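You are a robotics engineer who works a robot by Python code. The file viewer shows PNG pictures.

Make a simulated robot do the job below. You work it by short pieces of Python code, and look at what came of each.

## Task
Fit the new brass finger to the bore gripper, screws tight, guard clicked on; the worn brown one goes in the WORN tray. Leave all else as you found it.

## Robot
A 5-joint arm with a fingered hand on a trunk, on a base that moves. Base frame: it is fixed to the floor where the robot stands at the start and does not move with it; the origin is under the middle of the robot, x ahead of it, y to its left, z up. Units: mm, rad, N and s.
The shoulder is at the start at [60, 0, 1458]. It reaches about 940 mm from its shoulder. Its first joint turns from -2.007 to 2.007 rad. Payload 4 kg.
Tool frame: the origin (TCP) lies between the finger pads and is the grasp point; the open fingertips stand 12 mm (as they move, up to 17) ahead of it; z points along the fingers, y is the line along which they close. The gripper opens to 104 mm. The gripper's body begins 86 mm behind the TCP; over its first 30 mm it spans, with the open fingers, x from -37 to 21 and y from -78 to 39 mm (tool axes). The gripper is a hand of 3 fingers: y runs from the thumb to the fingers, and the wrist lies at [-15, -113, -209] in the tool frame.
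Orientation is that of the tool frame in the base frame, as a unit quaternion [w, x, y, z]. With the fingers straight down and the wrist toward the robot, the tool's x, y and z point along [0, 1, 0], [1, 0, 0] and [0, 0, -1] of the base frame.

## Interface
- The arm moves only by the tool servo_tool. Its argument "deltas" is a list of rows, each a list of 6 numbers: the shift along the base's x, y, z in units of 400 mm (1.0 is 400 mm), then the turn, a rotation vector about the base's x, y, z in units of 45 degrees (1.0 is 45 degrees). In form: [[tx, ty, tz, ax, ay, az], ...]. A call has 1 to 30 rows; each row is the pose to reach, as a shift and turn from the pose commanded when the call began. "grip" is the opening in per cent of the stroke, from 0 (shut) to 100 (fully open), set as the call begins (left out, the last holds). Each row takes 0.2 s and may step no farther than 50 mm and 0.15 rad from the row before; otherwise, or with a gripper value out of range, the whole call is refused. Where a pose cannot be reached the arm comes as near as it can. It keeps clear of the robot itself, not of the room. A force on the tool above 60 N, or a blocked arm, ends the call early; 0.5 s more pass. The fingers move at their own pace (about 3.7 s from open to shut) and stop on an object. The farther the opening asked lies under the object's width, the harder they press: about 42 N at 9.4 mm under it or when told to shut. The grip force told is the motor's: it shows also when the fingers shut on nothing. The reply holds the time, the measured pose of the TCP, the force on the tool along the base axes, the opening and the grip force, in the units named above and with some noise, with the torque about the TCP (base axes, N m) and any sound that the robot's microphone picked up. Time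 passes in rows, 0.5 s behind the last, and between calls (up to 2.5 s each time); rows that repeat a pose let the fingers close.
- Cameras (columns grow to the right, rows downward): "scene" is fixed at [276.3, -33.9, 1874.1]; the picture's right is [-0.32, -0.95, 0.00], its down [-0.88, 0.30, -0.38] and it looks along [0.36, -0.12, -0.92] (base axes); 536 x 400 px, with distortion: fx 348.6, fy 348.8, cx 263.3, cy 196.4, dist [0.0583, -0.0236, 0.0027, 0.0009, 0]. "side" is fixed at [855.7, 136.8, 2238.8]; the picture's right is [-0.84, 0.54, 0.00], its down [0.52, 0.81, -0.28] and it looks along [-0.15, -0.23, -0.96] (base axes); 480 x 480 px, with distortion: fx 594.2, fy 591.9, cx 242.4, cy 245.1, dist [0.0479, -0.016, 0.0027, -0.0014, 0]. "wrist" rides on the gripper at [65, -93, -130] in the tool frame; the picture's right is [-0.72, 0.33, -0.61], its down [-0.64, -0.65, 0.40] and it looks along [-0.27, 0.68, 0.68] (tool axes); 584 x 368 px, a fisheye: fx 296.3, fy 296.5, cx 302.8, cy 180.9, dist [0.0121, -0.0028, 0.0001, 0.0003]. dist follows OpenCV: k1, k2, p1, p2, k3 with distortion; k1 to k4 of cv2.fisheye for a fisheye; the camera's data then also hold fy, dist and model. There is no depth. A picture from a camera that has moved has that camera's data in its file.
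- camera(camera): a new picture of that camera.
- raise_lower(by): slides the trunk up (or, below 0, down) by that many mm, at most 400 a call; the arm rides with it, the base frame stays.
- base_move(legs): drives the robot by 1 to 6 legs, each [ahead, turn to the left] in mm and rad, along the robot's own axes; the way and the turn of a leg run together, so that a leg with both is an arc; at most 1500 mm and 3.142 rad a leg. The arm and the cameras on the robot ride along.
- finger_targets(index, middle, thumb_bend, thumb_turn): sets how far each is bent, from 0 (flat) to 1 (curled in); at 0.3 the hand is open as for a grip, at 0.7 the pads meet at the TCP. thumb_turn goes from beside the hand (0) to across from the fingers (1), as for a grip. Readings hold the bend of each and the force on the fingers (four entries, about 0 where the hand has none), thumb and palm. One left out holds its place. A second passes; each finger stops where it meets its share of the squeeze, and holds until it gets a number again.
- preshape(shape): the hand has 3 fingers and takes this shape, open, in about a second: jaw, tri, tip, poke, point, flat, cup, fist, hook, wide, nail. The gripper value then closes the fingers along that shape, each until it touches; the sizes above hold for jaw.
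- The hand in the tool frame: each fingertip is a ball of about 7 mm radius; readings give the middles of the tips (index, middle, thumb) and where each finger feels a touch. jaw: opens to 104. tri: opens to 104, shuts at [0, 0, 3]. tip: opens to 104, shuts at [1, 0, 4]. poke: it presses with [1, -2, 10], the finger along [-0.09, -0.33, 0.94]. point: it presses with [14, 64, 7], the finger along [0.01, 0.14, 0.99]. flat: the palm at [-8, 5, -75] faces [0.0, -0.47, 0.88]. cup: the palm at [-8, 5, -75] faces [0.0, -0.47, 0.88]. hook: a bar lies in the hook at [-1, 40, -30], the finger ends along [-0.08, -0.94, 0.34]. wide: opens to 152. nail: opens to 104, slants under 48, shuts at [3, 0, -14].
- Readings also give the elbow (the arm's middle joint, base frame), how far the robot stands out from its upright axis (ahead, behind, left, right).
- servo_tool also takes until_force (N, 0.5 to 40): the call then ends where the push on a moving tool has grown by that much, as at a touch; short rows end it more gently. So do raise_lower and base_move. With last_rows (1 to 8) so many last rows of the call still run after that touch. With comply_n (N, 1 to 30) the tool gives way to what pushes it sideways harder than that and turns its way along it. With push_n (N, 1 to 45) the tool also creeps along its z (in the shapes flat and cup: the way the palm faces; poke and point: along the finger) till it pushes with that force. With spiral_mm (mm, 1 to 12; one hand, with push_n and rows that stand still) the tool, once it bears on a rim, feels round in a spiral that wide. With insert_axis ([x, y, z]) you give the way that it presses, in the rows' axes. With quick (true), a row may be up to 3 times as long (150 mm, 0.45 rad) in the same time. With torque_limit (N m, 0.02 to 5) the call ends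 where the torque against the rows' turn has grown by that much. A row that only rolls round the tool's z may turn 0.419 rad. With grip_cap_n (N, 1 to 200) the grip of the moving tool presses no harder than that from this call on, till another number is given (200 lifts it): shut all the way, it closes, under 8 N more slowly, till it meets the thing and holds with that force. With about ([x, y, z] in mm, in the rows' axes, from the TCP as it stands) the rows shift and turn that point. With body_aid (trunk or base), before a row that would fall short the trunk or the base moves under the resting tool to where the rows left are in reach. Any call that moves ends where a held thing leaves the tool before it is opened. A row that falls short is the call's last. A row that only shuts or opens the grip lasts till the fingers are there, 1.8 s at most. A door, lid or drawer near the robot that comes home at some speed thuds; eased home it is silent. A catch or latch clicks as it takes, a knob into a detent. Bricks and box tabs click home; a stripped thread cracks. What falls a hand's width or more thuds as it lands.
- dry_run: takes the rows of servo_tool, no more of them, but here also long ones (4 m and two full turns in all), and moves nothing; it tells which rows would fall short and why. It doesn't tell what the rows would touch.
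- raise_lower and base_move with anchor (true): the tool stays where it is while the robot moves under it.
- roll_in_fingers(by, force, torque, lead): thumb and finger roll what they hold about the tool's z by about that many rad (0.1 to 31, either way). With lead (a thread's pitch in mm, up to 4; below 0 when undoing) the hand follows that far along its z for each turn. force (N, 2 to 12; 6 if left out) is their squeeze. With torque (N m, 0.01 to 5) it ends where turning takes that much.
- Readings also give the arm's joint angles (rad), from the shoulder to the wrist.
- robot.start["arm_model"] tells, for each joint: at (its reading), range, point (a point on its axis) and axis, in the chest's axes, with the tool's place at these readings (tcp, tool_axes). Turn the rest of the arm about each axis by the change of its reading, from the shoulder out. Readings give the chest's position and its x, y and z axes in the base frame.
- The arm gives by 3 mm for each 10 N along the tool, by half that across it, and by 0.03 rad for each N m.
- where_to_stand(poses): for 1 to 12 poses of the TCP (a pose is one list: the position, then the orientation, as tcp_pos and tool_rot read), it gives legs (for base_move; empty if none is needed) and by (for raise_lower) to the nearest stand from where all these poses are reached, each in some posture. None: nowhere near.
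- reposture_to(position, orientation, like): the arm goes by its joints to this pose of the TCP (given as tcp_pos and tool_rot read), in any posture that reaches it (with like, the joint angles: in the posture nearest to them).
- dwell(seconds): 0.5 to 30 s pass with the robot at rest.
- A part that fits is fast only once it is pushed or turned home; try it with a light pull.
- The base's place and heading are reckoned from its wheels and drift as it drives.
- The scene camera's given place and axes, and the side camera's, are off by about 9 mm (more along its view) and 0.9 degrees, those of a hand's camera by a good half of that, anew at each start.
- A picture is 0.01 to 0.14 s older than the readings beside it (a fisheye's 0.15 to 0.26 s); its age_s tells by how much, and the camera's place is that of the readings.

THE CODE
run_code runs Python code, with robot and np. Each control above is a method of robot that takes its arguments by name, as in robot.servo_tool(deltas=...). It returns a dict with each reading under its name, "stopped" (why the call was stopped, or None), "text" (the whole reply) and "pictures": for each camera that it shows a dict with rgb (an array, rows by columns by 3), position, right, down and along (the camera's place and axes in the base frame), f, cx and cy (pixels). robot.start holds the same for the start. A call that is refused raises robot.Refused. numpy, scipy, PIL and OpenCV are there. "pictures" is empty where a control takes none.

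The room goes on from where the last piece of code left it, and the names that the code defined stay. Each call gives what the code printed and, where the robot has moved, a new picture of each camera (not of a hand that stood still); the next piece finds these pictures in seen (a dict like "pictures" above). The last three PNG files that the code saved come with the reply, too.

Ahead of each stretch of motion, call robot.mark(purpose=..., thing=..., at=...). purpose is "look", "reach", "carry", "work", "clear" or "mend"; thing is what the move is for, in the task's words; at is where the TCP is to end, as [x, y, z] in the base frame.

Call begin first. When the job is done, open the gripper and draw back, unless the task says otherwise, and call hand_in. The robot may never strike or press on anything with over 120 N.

Request:
begin()

```text
The code runs in /workdir/runs/start0.
time_s: 0.0
tcp_pos: [174.9, -249.3, 1020.1]
tool_rot: [0.0, 0.983, 0.186, 0.002]
wrist_force: [-0.6, 0.0, 0.2]
torque: [0.01, -0.01, 0.0]
width: 103.8
grip_force: 0.1
shape: jaw
bend: [0.3, 0.3, 0.3, 0.97]
finger forces: [0.0, 0.0, 0.1, 0.1, 0.0, 0.0]
fingertips: [[6.3, 57.9, 2.6], [-10.4, 59.1, 3.7], [0.0, -59.5, 2.5]]
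joint angles: [1.194, 1.211, 0.0, 2.531, 0.0, -1.246, 0.005]
elbow: [182.5, -307.4, 1541.0]
trunk travel left (down, up): [-971.0, 19.0]
robot x, y, heading: [-2.2, 2.3, 0.004]
stands out: [286.0, 286.0, 326.0, 389.0]
chest position: [-0.5, -1.2, 1457.2]
chest axes: [[1.0, 0.0, 0.0], [0.0, 1.0, 0.0001], [0.0, -0.0001, 1.0]]
at 0 s; pictures: scene, wrist, side
```

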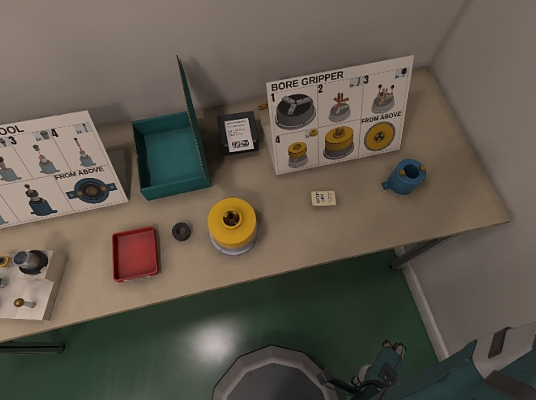

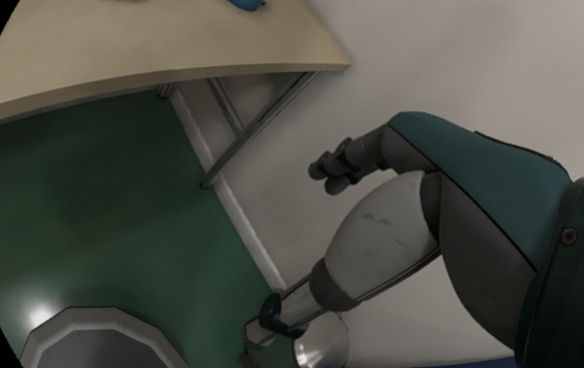

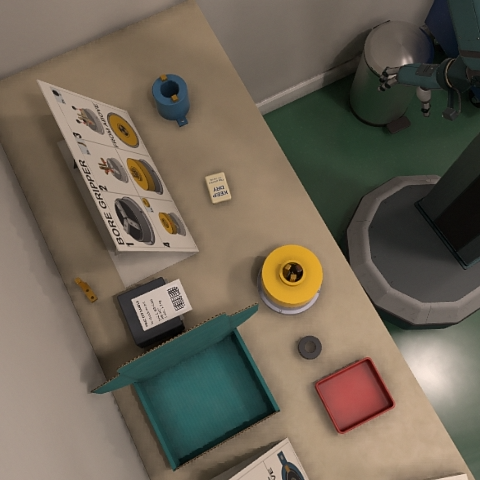

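```python
import cv2, json
from PIL import Image
print(robot.start.keys())
print(robot.start['arm_model'])
P=robot.start['pictures']
for k,v in P.items(): print(k,{a:b for a,b in v.items() if a!='rgb'})
def crop(p,box,s,name):
    im=Image.fromarray(p['rgb'] if isinstance(p,dict) else p).crop(box)
    im=im.resize((int(im.width*s),int(im.height*s)),Image.LANCZOS); im.save(name)
crop(P['scene'],(255,45,435,205),6,'a.png')
crop(P['scene'],(0,100,280,340),4,'b.png')
crop(P['side'],(20,60,260,360),4,'c.png')
```

```text
dict_keys(['stopped', 'text', 'time_s', 'tcp_pos', 'tool_rot', 'wrist_force', 'torque', 'width', 'grip_force', 'shape', 'bend', 'finger forces', 'fingertips', 'joint angles', 'elbow', 'trunk travel left (down, up)', 'robot x, y, heading', 'stands out', 'chest position', 'chest axes', 'pictures', 'arm_model'])
{'at': [1.19346, 1.21143, 0.0, 2.53125, 0.0, -1.24669, 0.00559], 'range': [[-1.95477, 1.95477], [-0.31416, 2.70526], [0.0, 0.0], [0.03491, 2.56563], [0.0, 0.0], [-2.00713, 2.00713], [-3.00197, 3.00197]], 'point': [[60.0, 0.1, -99.9], [60.0, 0.1, 0.1], [95.1, -88.5, 35.9], [181.9, -307.5, 84.5], [169.6, -276.5, -30.3], [119.4, -149.7, -229.2], [134.9, -188.9, -285.1]], 'axis': [[0.0, -0.0001, -1.0], [0.9296, 0.3685, 0.0], [0.0, 0.0, 0.0], [0.9296, 0.3685, 0.0], [0.0, 0.0, 0.0], [0.9296, 0.3685, 0.0], [0.2218, -0.5595, -0.7986]], 'slides': [False, False, False, False, False, False, False], 'tcp': [175.4, -249.6, -438.3], 'tool_axes': [[0.9312, 0.3644, 0.0033], [0.3644, -0.9313, 0.0], [0.0031, 0.0012, -1.0]]}
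scene {'position': array([ 276.3,  -33.9, 1874.1]), 'right': array([-0.323 , -0.9464,  0.    ]), 'down': array([-0.875 ,  0.2987, -0.3811]), 'along': array([ 0.3607, -0.1231, -0.9245]), 'f': 348.6, 'cx': 263.3, 'cy': 196.4, 'fy': 348.8, 'dist': array([ 0.0583, -0.0236,  0.0027,  0.0009,  0.    ]), 'model': 'radial', 'age_s': 0.083}
wrist {'position': array([ 202.2, -141.8, 1147.6]), 'right': array([-0.5526, -0.5662,  0.6116]), 'down': array([-0.8335,  0.3758, -0.4052]), 'along': array([-5.000e-04, -7.336e-01, -6.795e-01]), 'f': 296.3, 'cx': 302.8, 'cy': 180.9, 'fy': 296.5, 'dist': array([ 0.0121, -0.0028,  0.0001,  0.0003]), 'model': 'fisheye', 'age_s': 0.246}
side {'position': array([ 855.7,  136.8, 2238.8]), 'right': array([-0.8442,  0.536 ,  0.    ]), 'down': array([ 0.5153,  0.8116, -0.2751]), 'along': array([-0.1475, -0.2323, -0.9614]), 'f': 594.2, 'cx': 242.4, 'cy': 245.1, 'fy': 591.9, 'dist': array([ 0.0479, -0.016 ,  0.0027, -0.0014,  0.    ]), 'model': 'radial', 'age_s': 0.073}
at 0 s; pictures: a.png, b.png, c.png
```

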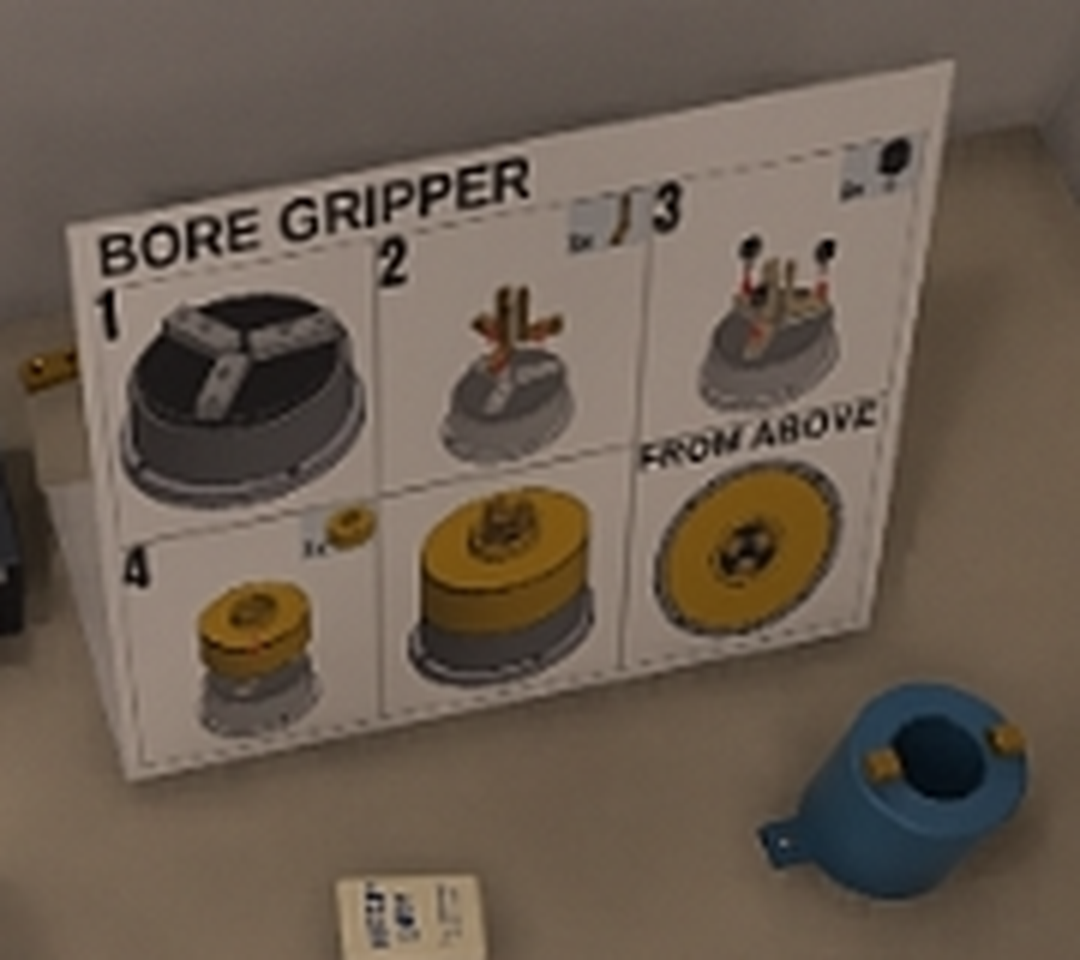

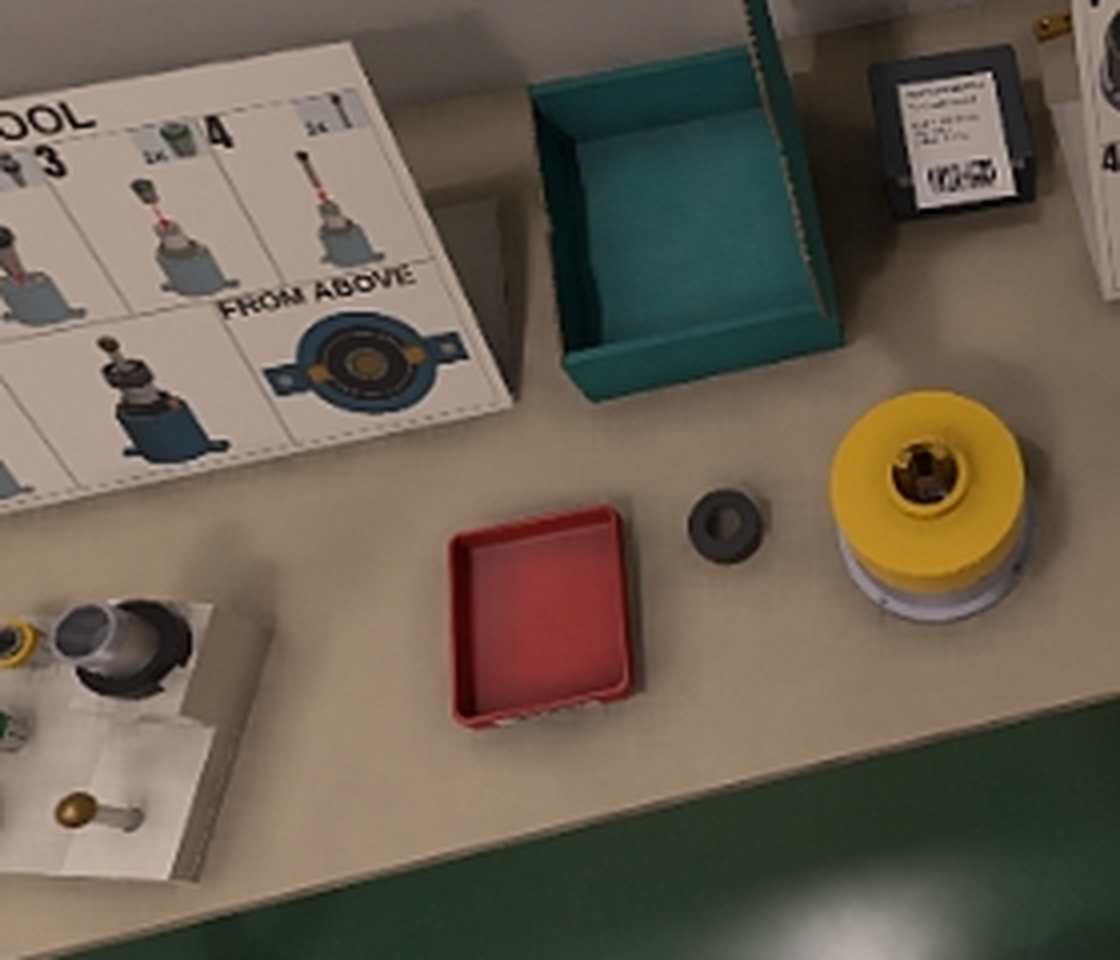

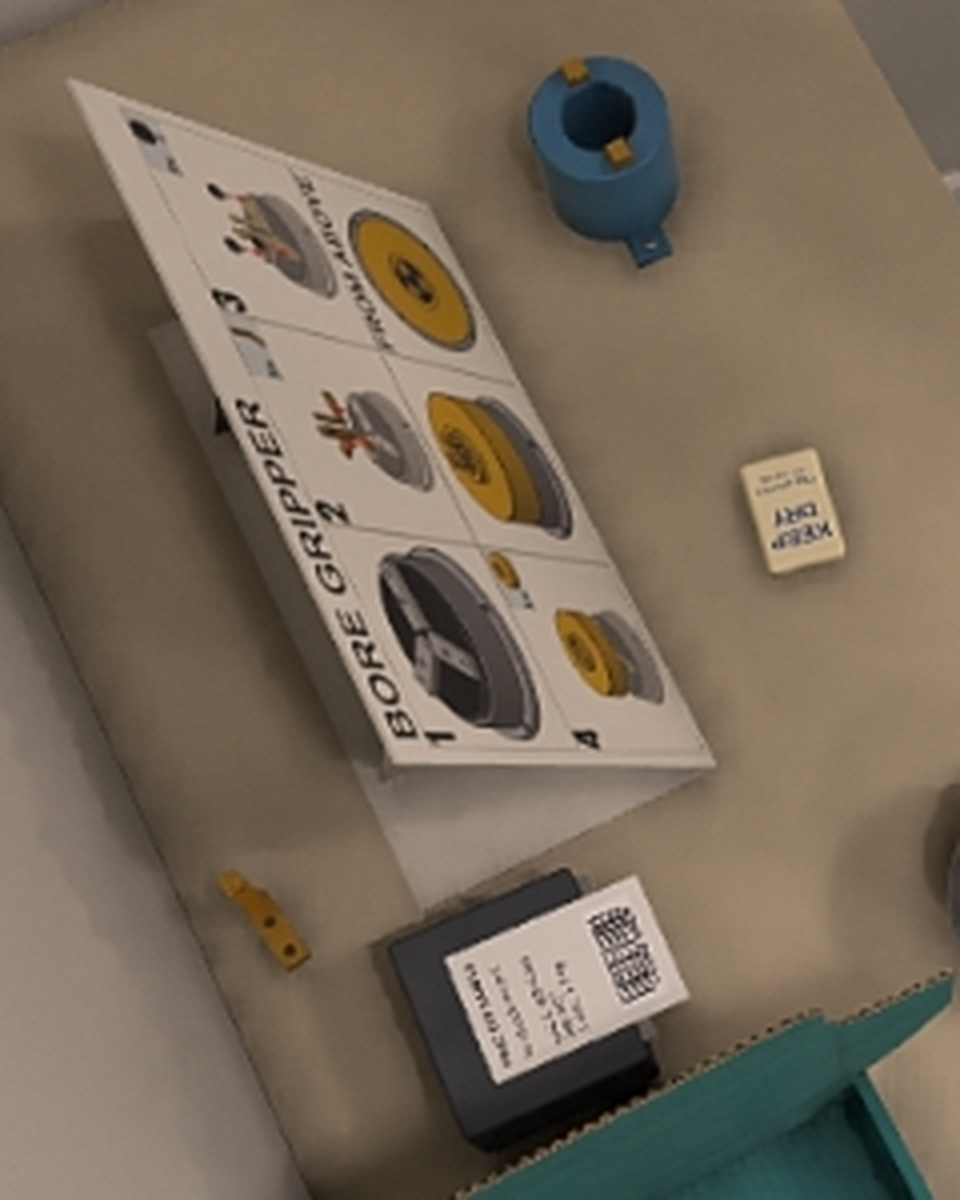

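```python
from scipy.spatial.transform import Rotation as Rot
from scipy.optimize import least_squares
def avg(cam,n=8):
    ps=[robot.camera(camera=cam)['pictures'][cam] for i in range(n)]
    p=dict(ps[-1]); p['rgb']=np.clip(np.mean([q['rgb'].astype(float) for q in ps],0)+.5,0,255).astype(np.uint8)
    p['flt']=np.mean([q['rgb'].astype(float) for q in ps],0)
    for k in ['position','right','down','along']: p[k]=np.mean([q[k] for q in ps],0)
    return p
def Kof(p): return np.array([[p['f'],0,p['cx']],[0,p['fy'],p['cy']],[0,0,1.]])
def Rof(p):
    M=np.array([p['right'],p['down'],p['along']],float); u,s,vt=np.linalg.svd(M); return u@vt
def ray(p,uv):
    pt=np.array(uv,float).reshape(-1,1,2)
    if p['model']=='fisheye': n=cv2.fisheye.undistortPoints(pt,Kof(p),np.array(p['dist'],float))
    else: n=cv2.undistortPoints(pt,Kof(p),np.array(p['dist'],float))
    n=n.reshape(-1,2); d=np.c_[n,np.ones(len(n))]@Rof(p); d/=np.linalg.norm(d,axis=1)[:,None]
    return d[0] if np.ndim(uv)==1 else d
def proj(p,X):
    X=np.array(X,float); c=(X.reshape(-1,3)-p['position'])@Rof(p).T
    if p['model']=='fisheye': uv=cv2.fisheye.projectPoints(c.reshape(-1,1,3),np.zeros(3),np.zeros(3),Kof(p),np.array(p['dist'],float))[0]
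    else: uv=cv2.projectPoints(c.reshape(-1,1,3),np.zeros(3),np.zeros(3),Kof(p),np.array(p['dist'],float))[0]
    uv=uv.reshape(-1,2); return uv[0] if X.ndim==1 else uv
def onz(p,uv,z):
    d=ray(p,uv); o=np.array(p['position'])
    if d.ndim==1: return o+d*(z-o[2])/d[2]
    return o+d*((z-o[2])/d[:,2])[:,None]
def tri(*obs):
    A=np.zeros((3,3));b=np.zeros(3);L=[]
    for p,uv in obs:
        d=ray(p,uv);M=np.eye(3)-np.outer(d,d);A+=M;b+=M@p['position'];L.append((M,p['position']))
    X=np.linalg.solve(A,b); return X,[float(np.linalg.norm(M@(X-o)).round(1)) for M,o in L]
def zoom(p,box,s,name,gain=1.0,gamma=1.0,grid=10,pts=None,lines=None):
    a=p.get('flt',p['rgb']).astype(np.float32)
    x0,y0,x1,y1=box
    a=a[y0:y1,x0:x1]; a=cv2.resize(a,None,fx=s,fy=s,interpolation=cv2.INTER_CUBIC)
    a=np.ascontiguousarray((np.clip(a*gain/255,0,1)**gamma*255).astype(np.uint8))
    T=lambda u:(int(round(((u[0]-x0+.5)*s-.5)*16)),int(round(((u[1]-y0+.5)*s-.5)*16)))
    if grid:
        for x in range((x0//grid+1)*grid,x1,grid):
            X=int((x-x0+.5)*s); cv2.line(a,(X,0),(X,8),(0,255,255),1); cv2.putText(a,str(x),(X-12,20),0,.38,(0,255,255),1)
        for y in range((y0//grid+1)*grid,y1,grid):
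            Y=int((y-y0+.5)*s); cv2.line(a,(0,Y),(8,Y),(0,255,255),1); cv2.putText(a,str(y),(10,Y+4),0,.38,(0,255,255),1)
    if pts is not None:
        for u in pts: cv2.circle(a,T(u),32,(0,255,0),-1,cv2.LINE_AA,4)
    if lines is not None:
        for L in lines:
            for i in range(len(L)-1): cv2.line(a,T(L[i]),T(L[i+1]),(0,255,0),1,cv2.LINE_AA,4)
    if name: Image.fromarray(a).save(name)
    return a
np.set_printoptions(precision=3,suppress=True)
S0=avg('scene',16); D0=avg('side',16)
zoom(D0,(250,235,335,325),11,'a.png',gamma=.7)
zoom(S0,(195,188,270,263),13,'b.png',gamma=.7)
zoom(D0,(60,262,115,317),16,'c.png',gamma=.7,grid=5)
```

```text
at 0 s; pictures: a.png, b.png, c.png
```

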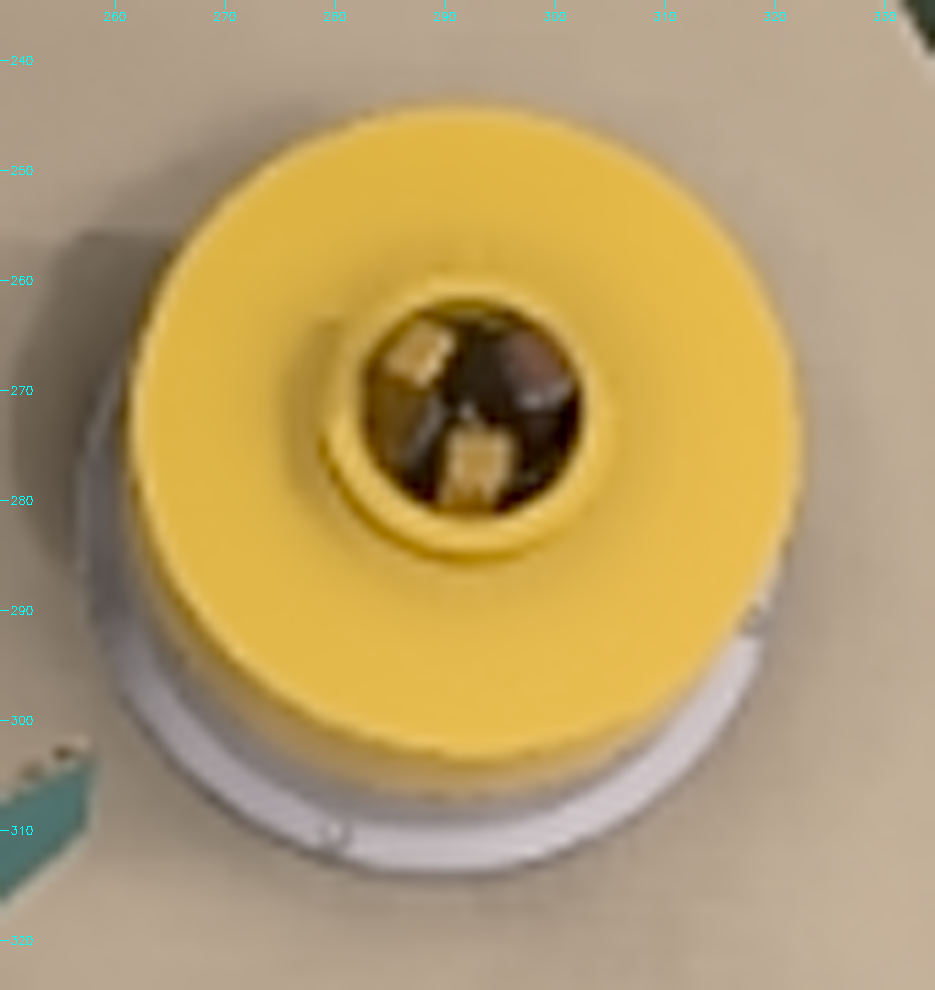

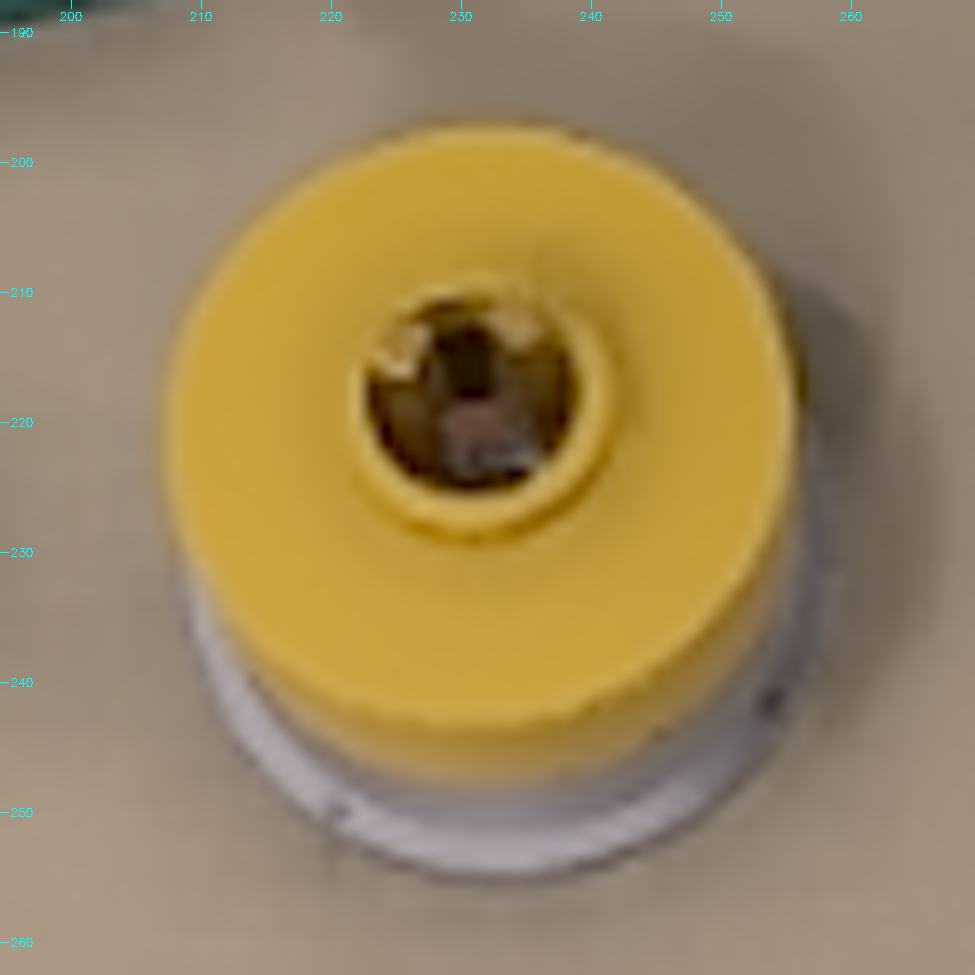

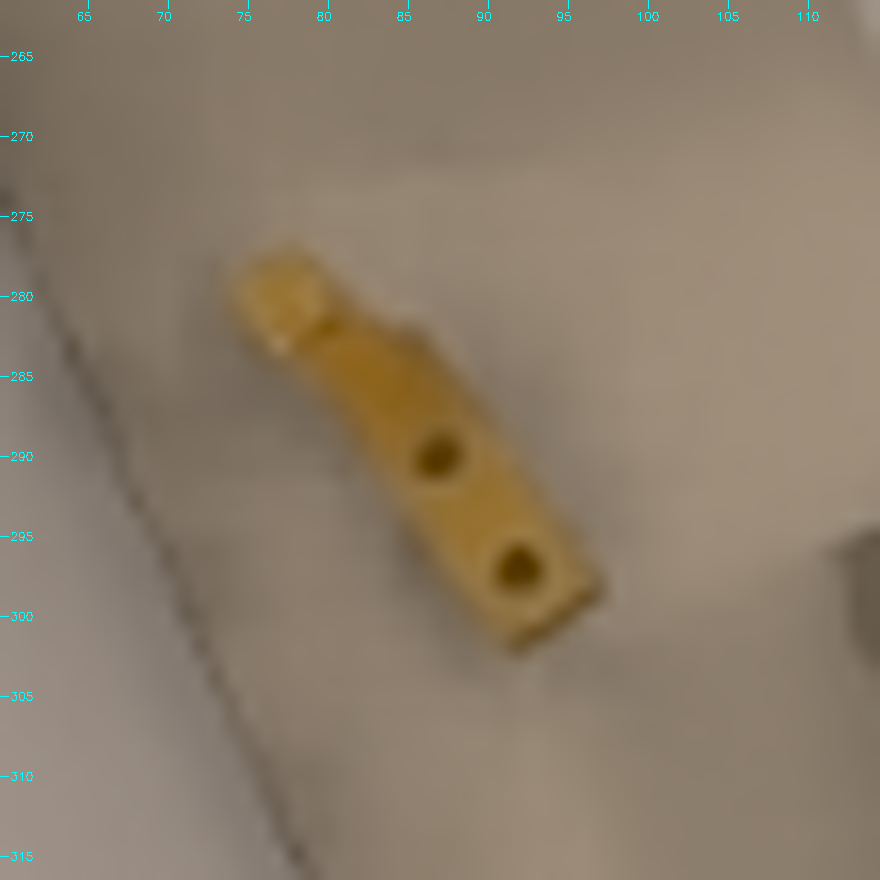

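```python
def rect(p,quad,W,H,name,gamma=.8,gain=1.2):
    M=cv2.getPerspectiveTransform(np.float32(quad),np.float32([[0,0],[W,0],[W,H],[0,H]]))
    a=cv2.warpPerspective(p['flt'].astype(np.float32),M,(W,H),flags=cv2.INTER_LANCZOS4)
    Image.fromarray((np.clip(a*gain/255,0,1)**gamma*255).astype(np.uint8)).save(name)
rect(S0,[(266,82),(413.5,54.5),(399.5,149.5),(276,175)],1350,900,'a.png')
rect(D0,[(117,251),(36.5,79),(127,110),(199,251.5)],1350,900,'b.png')
for n,a,b in [('guard collar top',(231,218),(292.3,271.6)),('guard top',(231.7,220),(292,273.6)),('card bl',(276,175),(199,251.5)),('card br',(399.5,149.5),(127,110)),('card tl',(266,82),(117,251)),('card tr',(413.5,54.5),(36.5,79)),
 ('ring',(181,231),(309.5,347)),('keepdry',(323,198.5),(218,187.5)),('blue',(411.3,171),(169.5,89)),('tray c1',(154,226.5),(315,384)),('tray c2',(158.5,273),(367,356.5)),('tray c3',(114.5,281.5),(395,405)),('tray c4',(112,234.5),(339,433))]:
    print(n,*tri((S0,a),(D0,b)))
zoom(S0,(205,80,295,170),11,'c.png',gamma=.7)
```

```text
guard collar top [599.537 -55.214 967.366] [5.2, 5.2]
guard top [599.289 -55.076 949.928] [4.6, 4.6]
card bl [ 738.838 -239.652  841.117] [4.1, 4.1]
card br [ 697.452 -671.263  833.015] [5.6, 5.6]
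card tl [ 896.815 -256.305 1104.964] [3.1, 3.1]
card tr [ 854.555 -685.53  1099.92 ] [4.1, 4.1]
ring [644.53   96.808 866.692] [4.6, 4.6]
keepdry [ 611.875 -355.144  842.008] [5.8, 5.8]
blue [ 587.238 -622.888  909.014] [4.6, 4.6]
tray c1 [681.6   169.748 873.006] [3.1, 3.1]
tray c2 [545.235 185.064 865.708] [5.7, 5.7]
tray c3 [558.384 301.376 880.362] [4.9, 4.9]
tray c4 [695.555 285.114 880.259] [6.2, 6.2]
at 0 s; pictures: a.png, b.png, c.png
```

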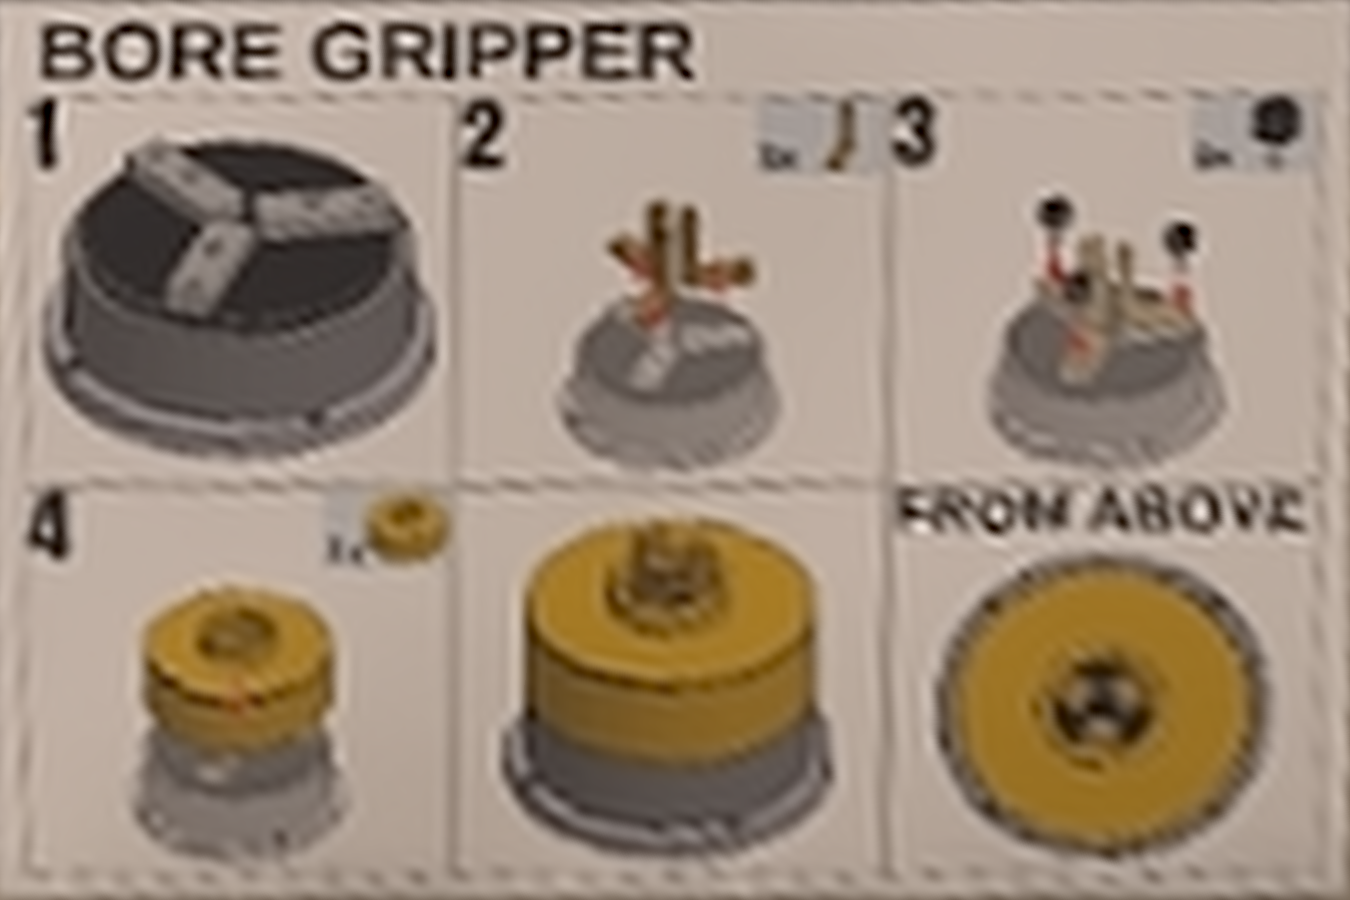

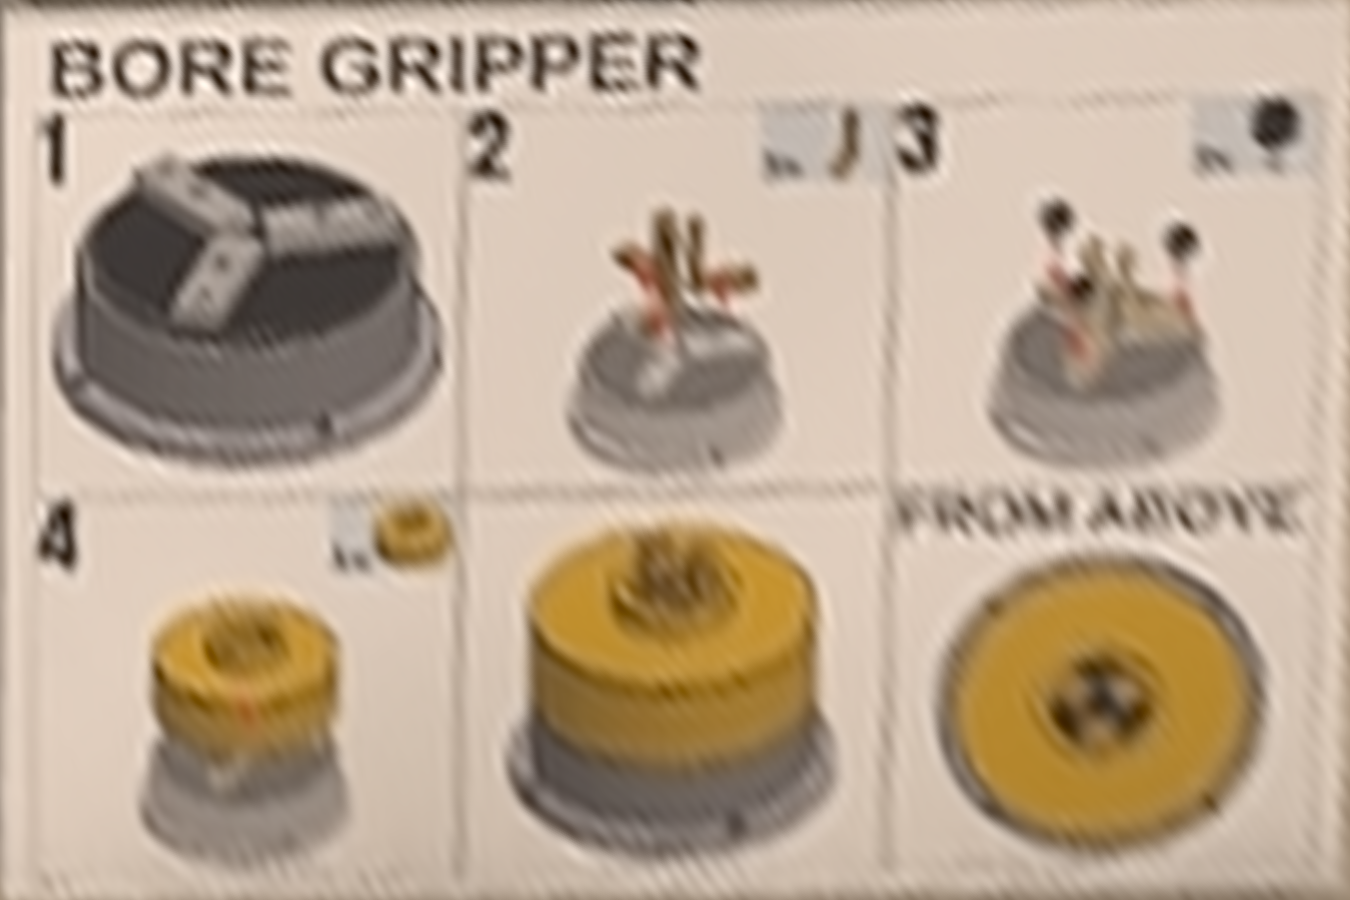

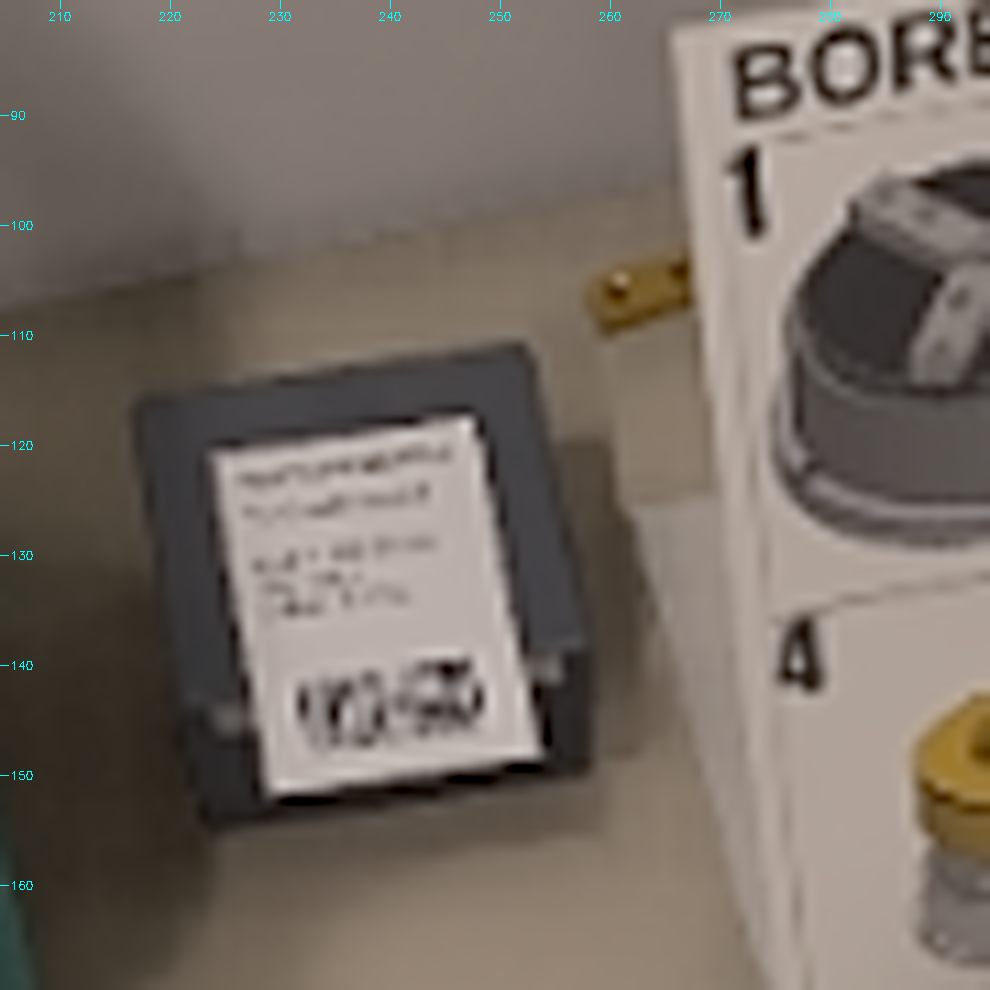

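```python
def ortho(p,z,xr,yr,s,name=None,gamma=.7,step=100,gain=1.0):
    xs=np.arange(xr[1],xr[0],-1/s); ys=np.arange(yr[1],yr[0],-1/s)
    X,Y=np.meshgrid(xs,ys,indexing='ij'); W=np.c_[X.ravel(),Y.ravel(),np.full(X.size,z)]
    uv=proj(p,W).reshape(len(xs),len(ys),2).astype(np.float32)
    a=cv2.remap(p.get('flt',p['rgb']).astype(np.float32),uv[...,0],uv[...,1],cv2.INTER_CUBIC)
    a=np.ascontiguousarray((np.clip(a*gain/255,0,1)**gamma*255).astype(np.uint8))
    if step:
      for x in range(int(np.ceil(xr[0]/step))*step,int(xr[1]),step):
        r=int((xr[1]-x)*s); cv2.putText(a,str(x),(2,r+4),0,.4,(0,255,255),1)
        for y in range(int(np.ceil(yr[0]/step))*step,int(yr[1]),step):
            c=int((yr[1]-y)*s); cv2.drawMarker(a,(c,r),(0,255,255),cv2.MARKER_CROSS,5)
      for y in range(int(np.ceil(yr[0]/step))*step,int(yr[1]),step):
        c=int((yr[1]-y)*s); cv2.putText(a,str(y),(c-14,12),0,.4,(0,255,255),1)
    if name: Image.fromarray(a).save(name)
    return a
ortho(S0,848,(300,1200),(-1000,600),.85,'a.png'); ortho(D0,848,(300,1200),(-1000,600),.85,'b.png')
circ=lambda c,r,n=48:np.array([[c[0]+r*np.cos(t),c[1]+r*np.sin(t),c[2]] for t in np.linspace(0,2*np.pi,n+1)])
zoom(D0,(320,0,480,340),3,'c.png',gamma=.55,grid=20,lines=[proj(D0,circ((0,0,z),286)) for z in (50,250)])
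print(robot.start['text'])
```

```text
time_s: 0.0
tcp_pos: [174.9, -249.3, 1020.1]
tool_rot: [0.0, 0.983, 0.186, 0.002]
wrist_force: [-0.6, 0.0, 0.2]
torque: [0.01, -0.01, 0.0]
width: 103.8
grip_force: 0.1
shape: jaw
bend: [0.3, 0.3, 0.3, 0.97]
finger forces: [0.0, 0.0, 0.1, 0.1, 0.0, 0.0]
fingertips: [[6.3, 57.9, 2.6], [-10.4, 59.1, 3.7], [0.0, -59.5, 2.5]]
joint angles: [1.194, 1.211, 0.0, 2.531, 0.0, -1.246, 0.005]
elbow: [182.5, -307.4, 1541.0]
trunk travel left (down, up): [-971.0, 19.0]
robot x, y, heading: [-2.2, 2.3, 0.004]
stands out: [286.0, 286.0, 326.0, 389.0]
chest position: [-0.5, -1.2, 1457.2]
chest axes: [[1.0, 0.0, 0.0], [0.0, 1.0, 0.0001], [0.0, -0.0001, 1.0]]
at 0 s; pictures: a.png, b.png, c.png
```

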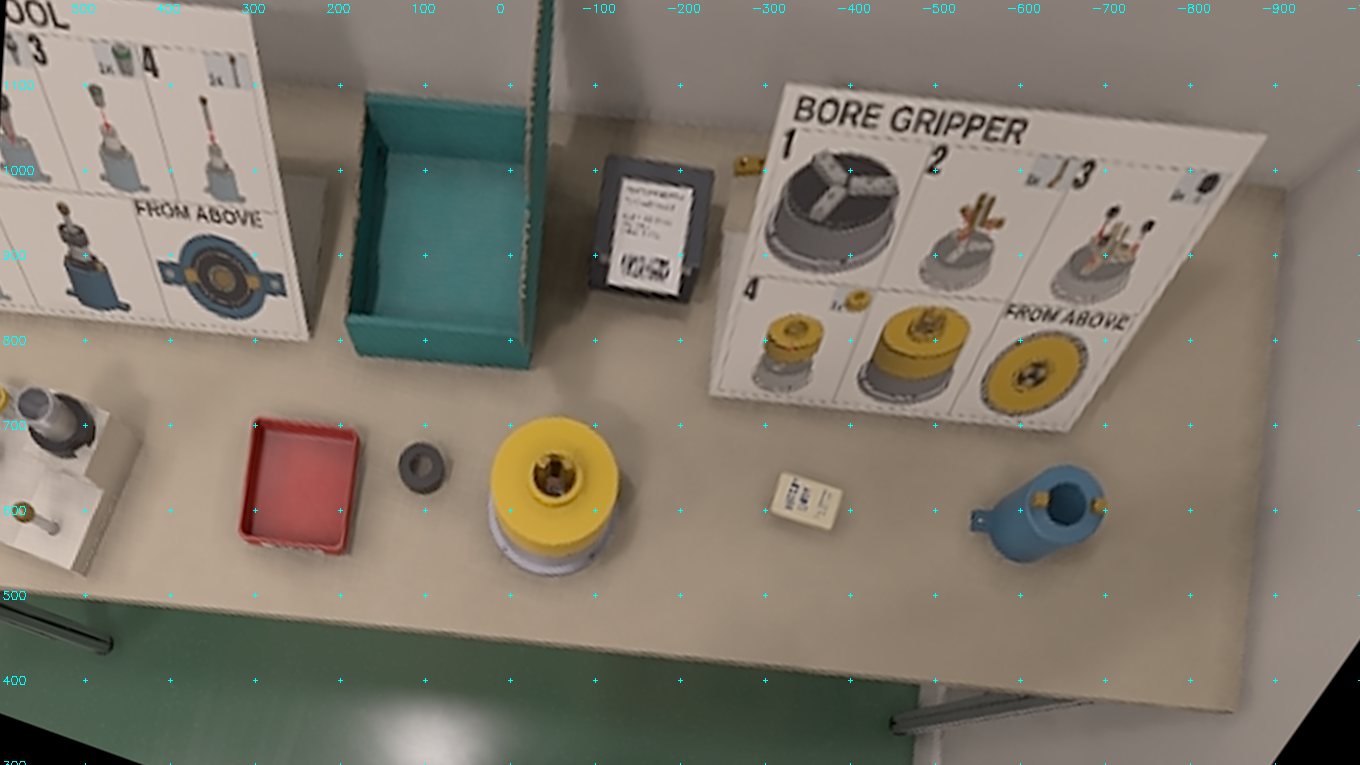

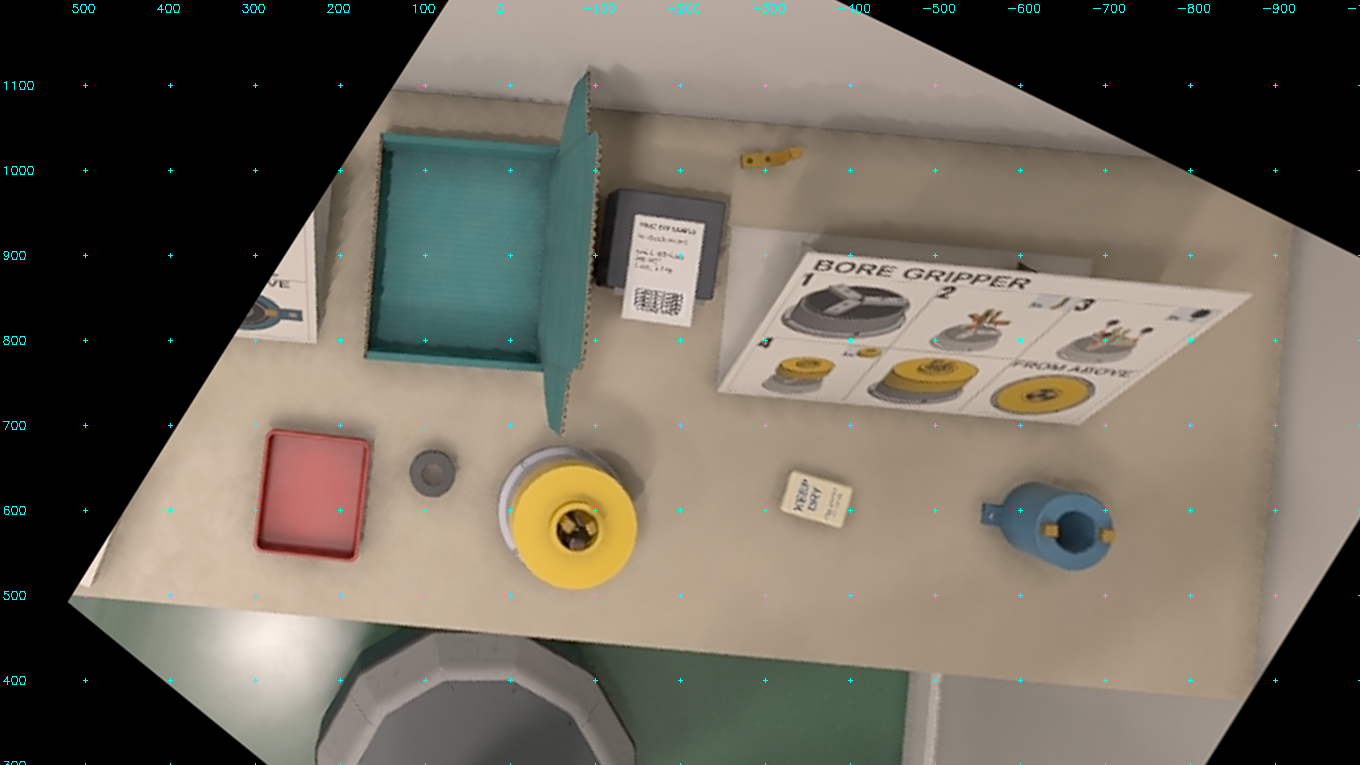

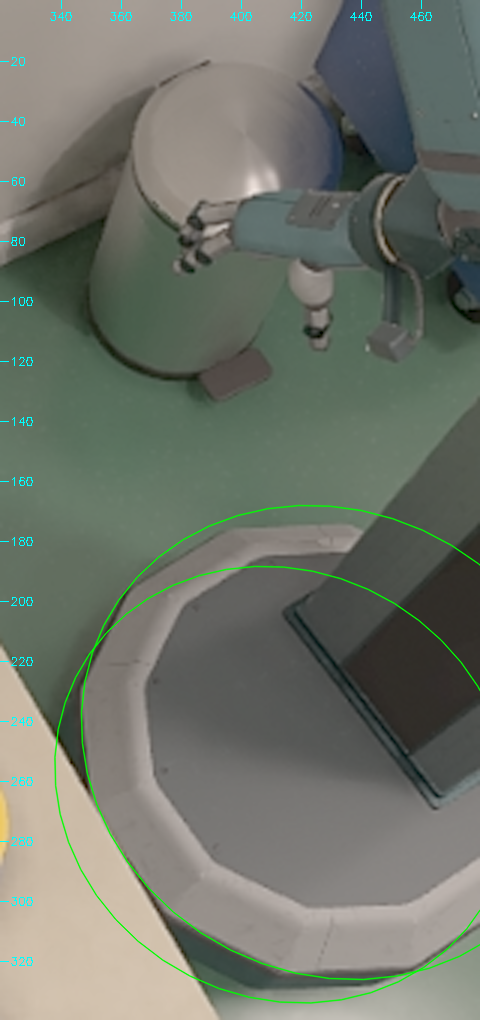

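```python
AM=robot.start['arm_model']
JI=[0,1,3,5,6]
q0=np.array(AM['at']); PT=np.array(AM['point']); AX=np.array(AM['axis'])
TCP0=np.array(AM['tcp']); R0=np.array(AM['tool_axes']).T
u,s,vt=np.linalg.svd(R0); R0=u@vt
def fk(q5,chest=(0,0,1457.2),head=0.):
    R=np.eye(3); t=np.zeros(3); pts=[]; Rs=[]
    for k,j in enumerate(JI):
        pts.append(R@PT[j]+t)
        Rj=Rot.from_rotvec(AX[j]/np.linalg.norm(AX[j])*(q5[k]-q0[j])).as_matrix()
        t=R@(PT[j]-Rj@PT[j])+t; R=R@Rj; Rs.append(R)
    H=Rot.from_euler('z',head).as_matrix(); c=np.array(chest,float)
    return H@(R@TCP0+t)+c, H@R@R0, [H@p+c for p in pts], [H@r for r in Rs]
A_t=R0.T@AX[6]; A_t/=np.linalg.norm(A_t); W_t=R0.T@(PT[5]-TCP0)
print('roll axis in tool',A_t,'wrist',W_t,'rollpt',R0.T@(PT[6]-TCP0),'L',np.linalg.norm(PT[3]-PT[1]),np.linalg.norm(PT[5]-PT[3]))
def q2R(q): return Rot.from_quat([q[1],q[2],q[3],q[0]]).as_matrix()
def R2q(R):
    q=Rot.from_matrix(R).as_quat(); return [float(q[3]),float(q[0]),float(q[1]),float(q[2])]
st=robot.start
tips=np.array(st['tcp_pos'])+np.array(st['fingertips']+[[65,-93,-130],list(W_t)])@q2R(st['tool_rot']).T
zoom(D0,(365,0,480,130),8,'a.png',gamma=.6,pts=proj(D0,tips))
zoom(S0,(300,310,536,400),5,'b.png',gamma=.5,pts=proj(S0,tips))
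print('column',onz(D0,[(415,204),(465,268),(433,221),(457,251)],190))
a=zoom(D0,(80,265,270,420),5,None,gamma=.6); b=zoom(S0,(125,45,275,200),5,None,gamma=.6)
Image.fromarray(np.hstack([a,b])).save('c.png')
```

```text
roll axis in tool [0.    0.602 0.799] wrist [ -15.054 -113.436 -209.152] rollpt [ -15.089  -71.284 -153.251] L 341.46849049363254 356.67180993176345
column [[ -74.653 -153.153  190.   ]
 [ -77.165  133.506  190.   ]
 [ -89.718  -65.993  190.   ]
 [ -92.336   69.247  190.   ]]
at 0 s; pictures: a.png, b.png, c.png
```

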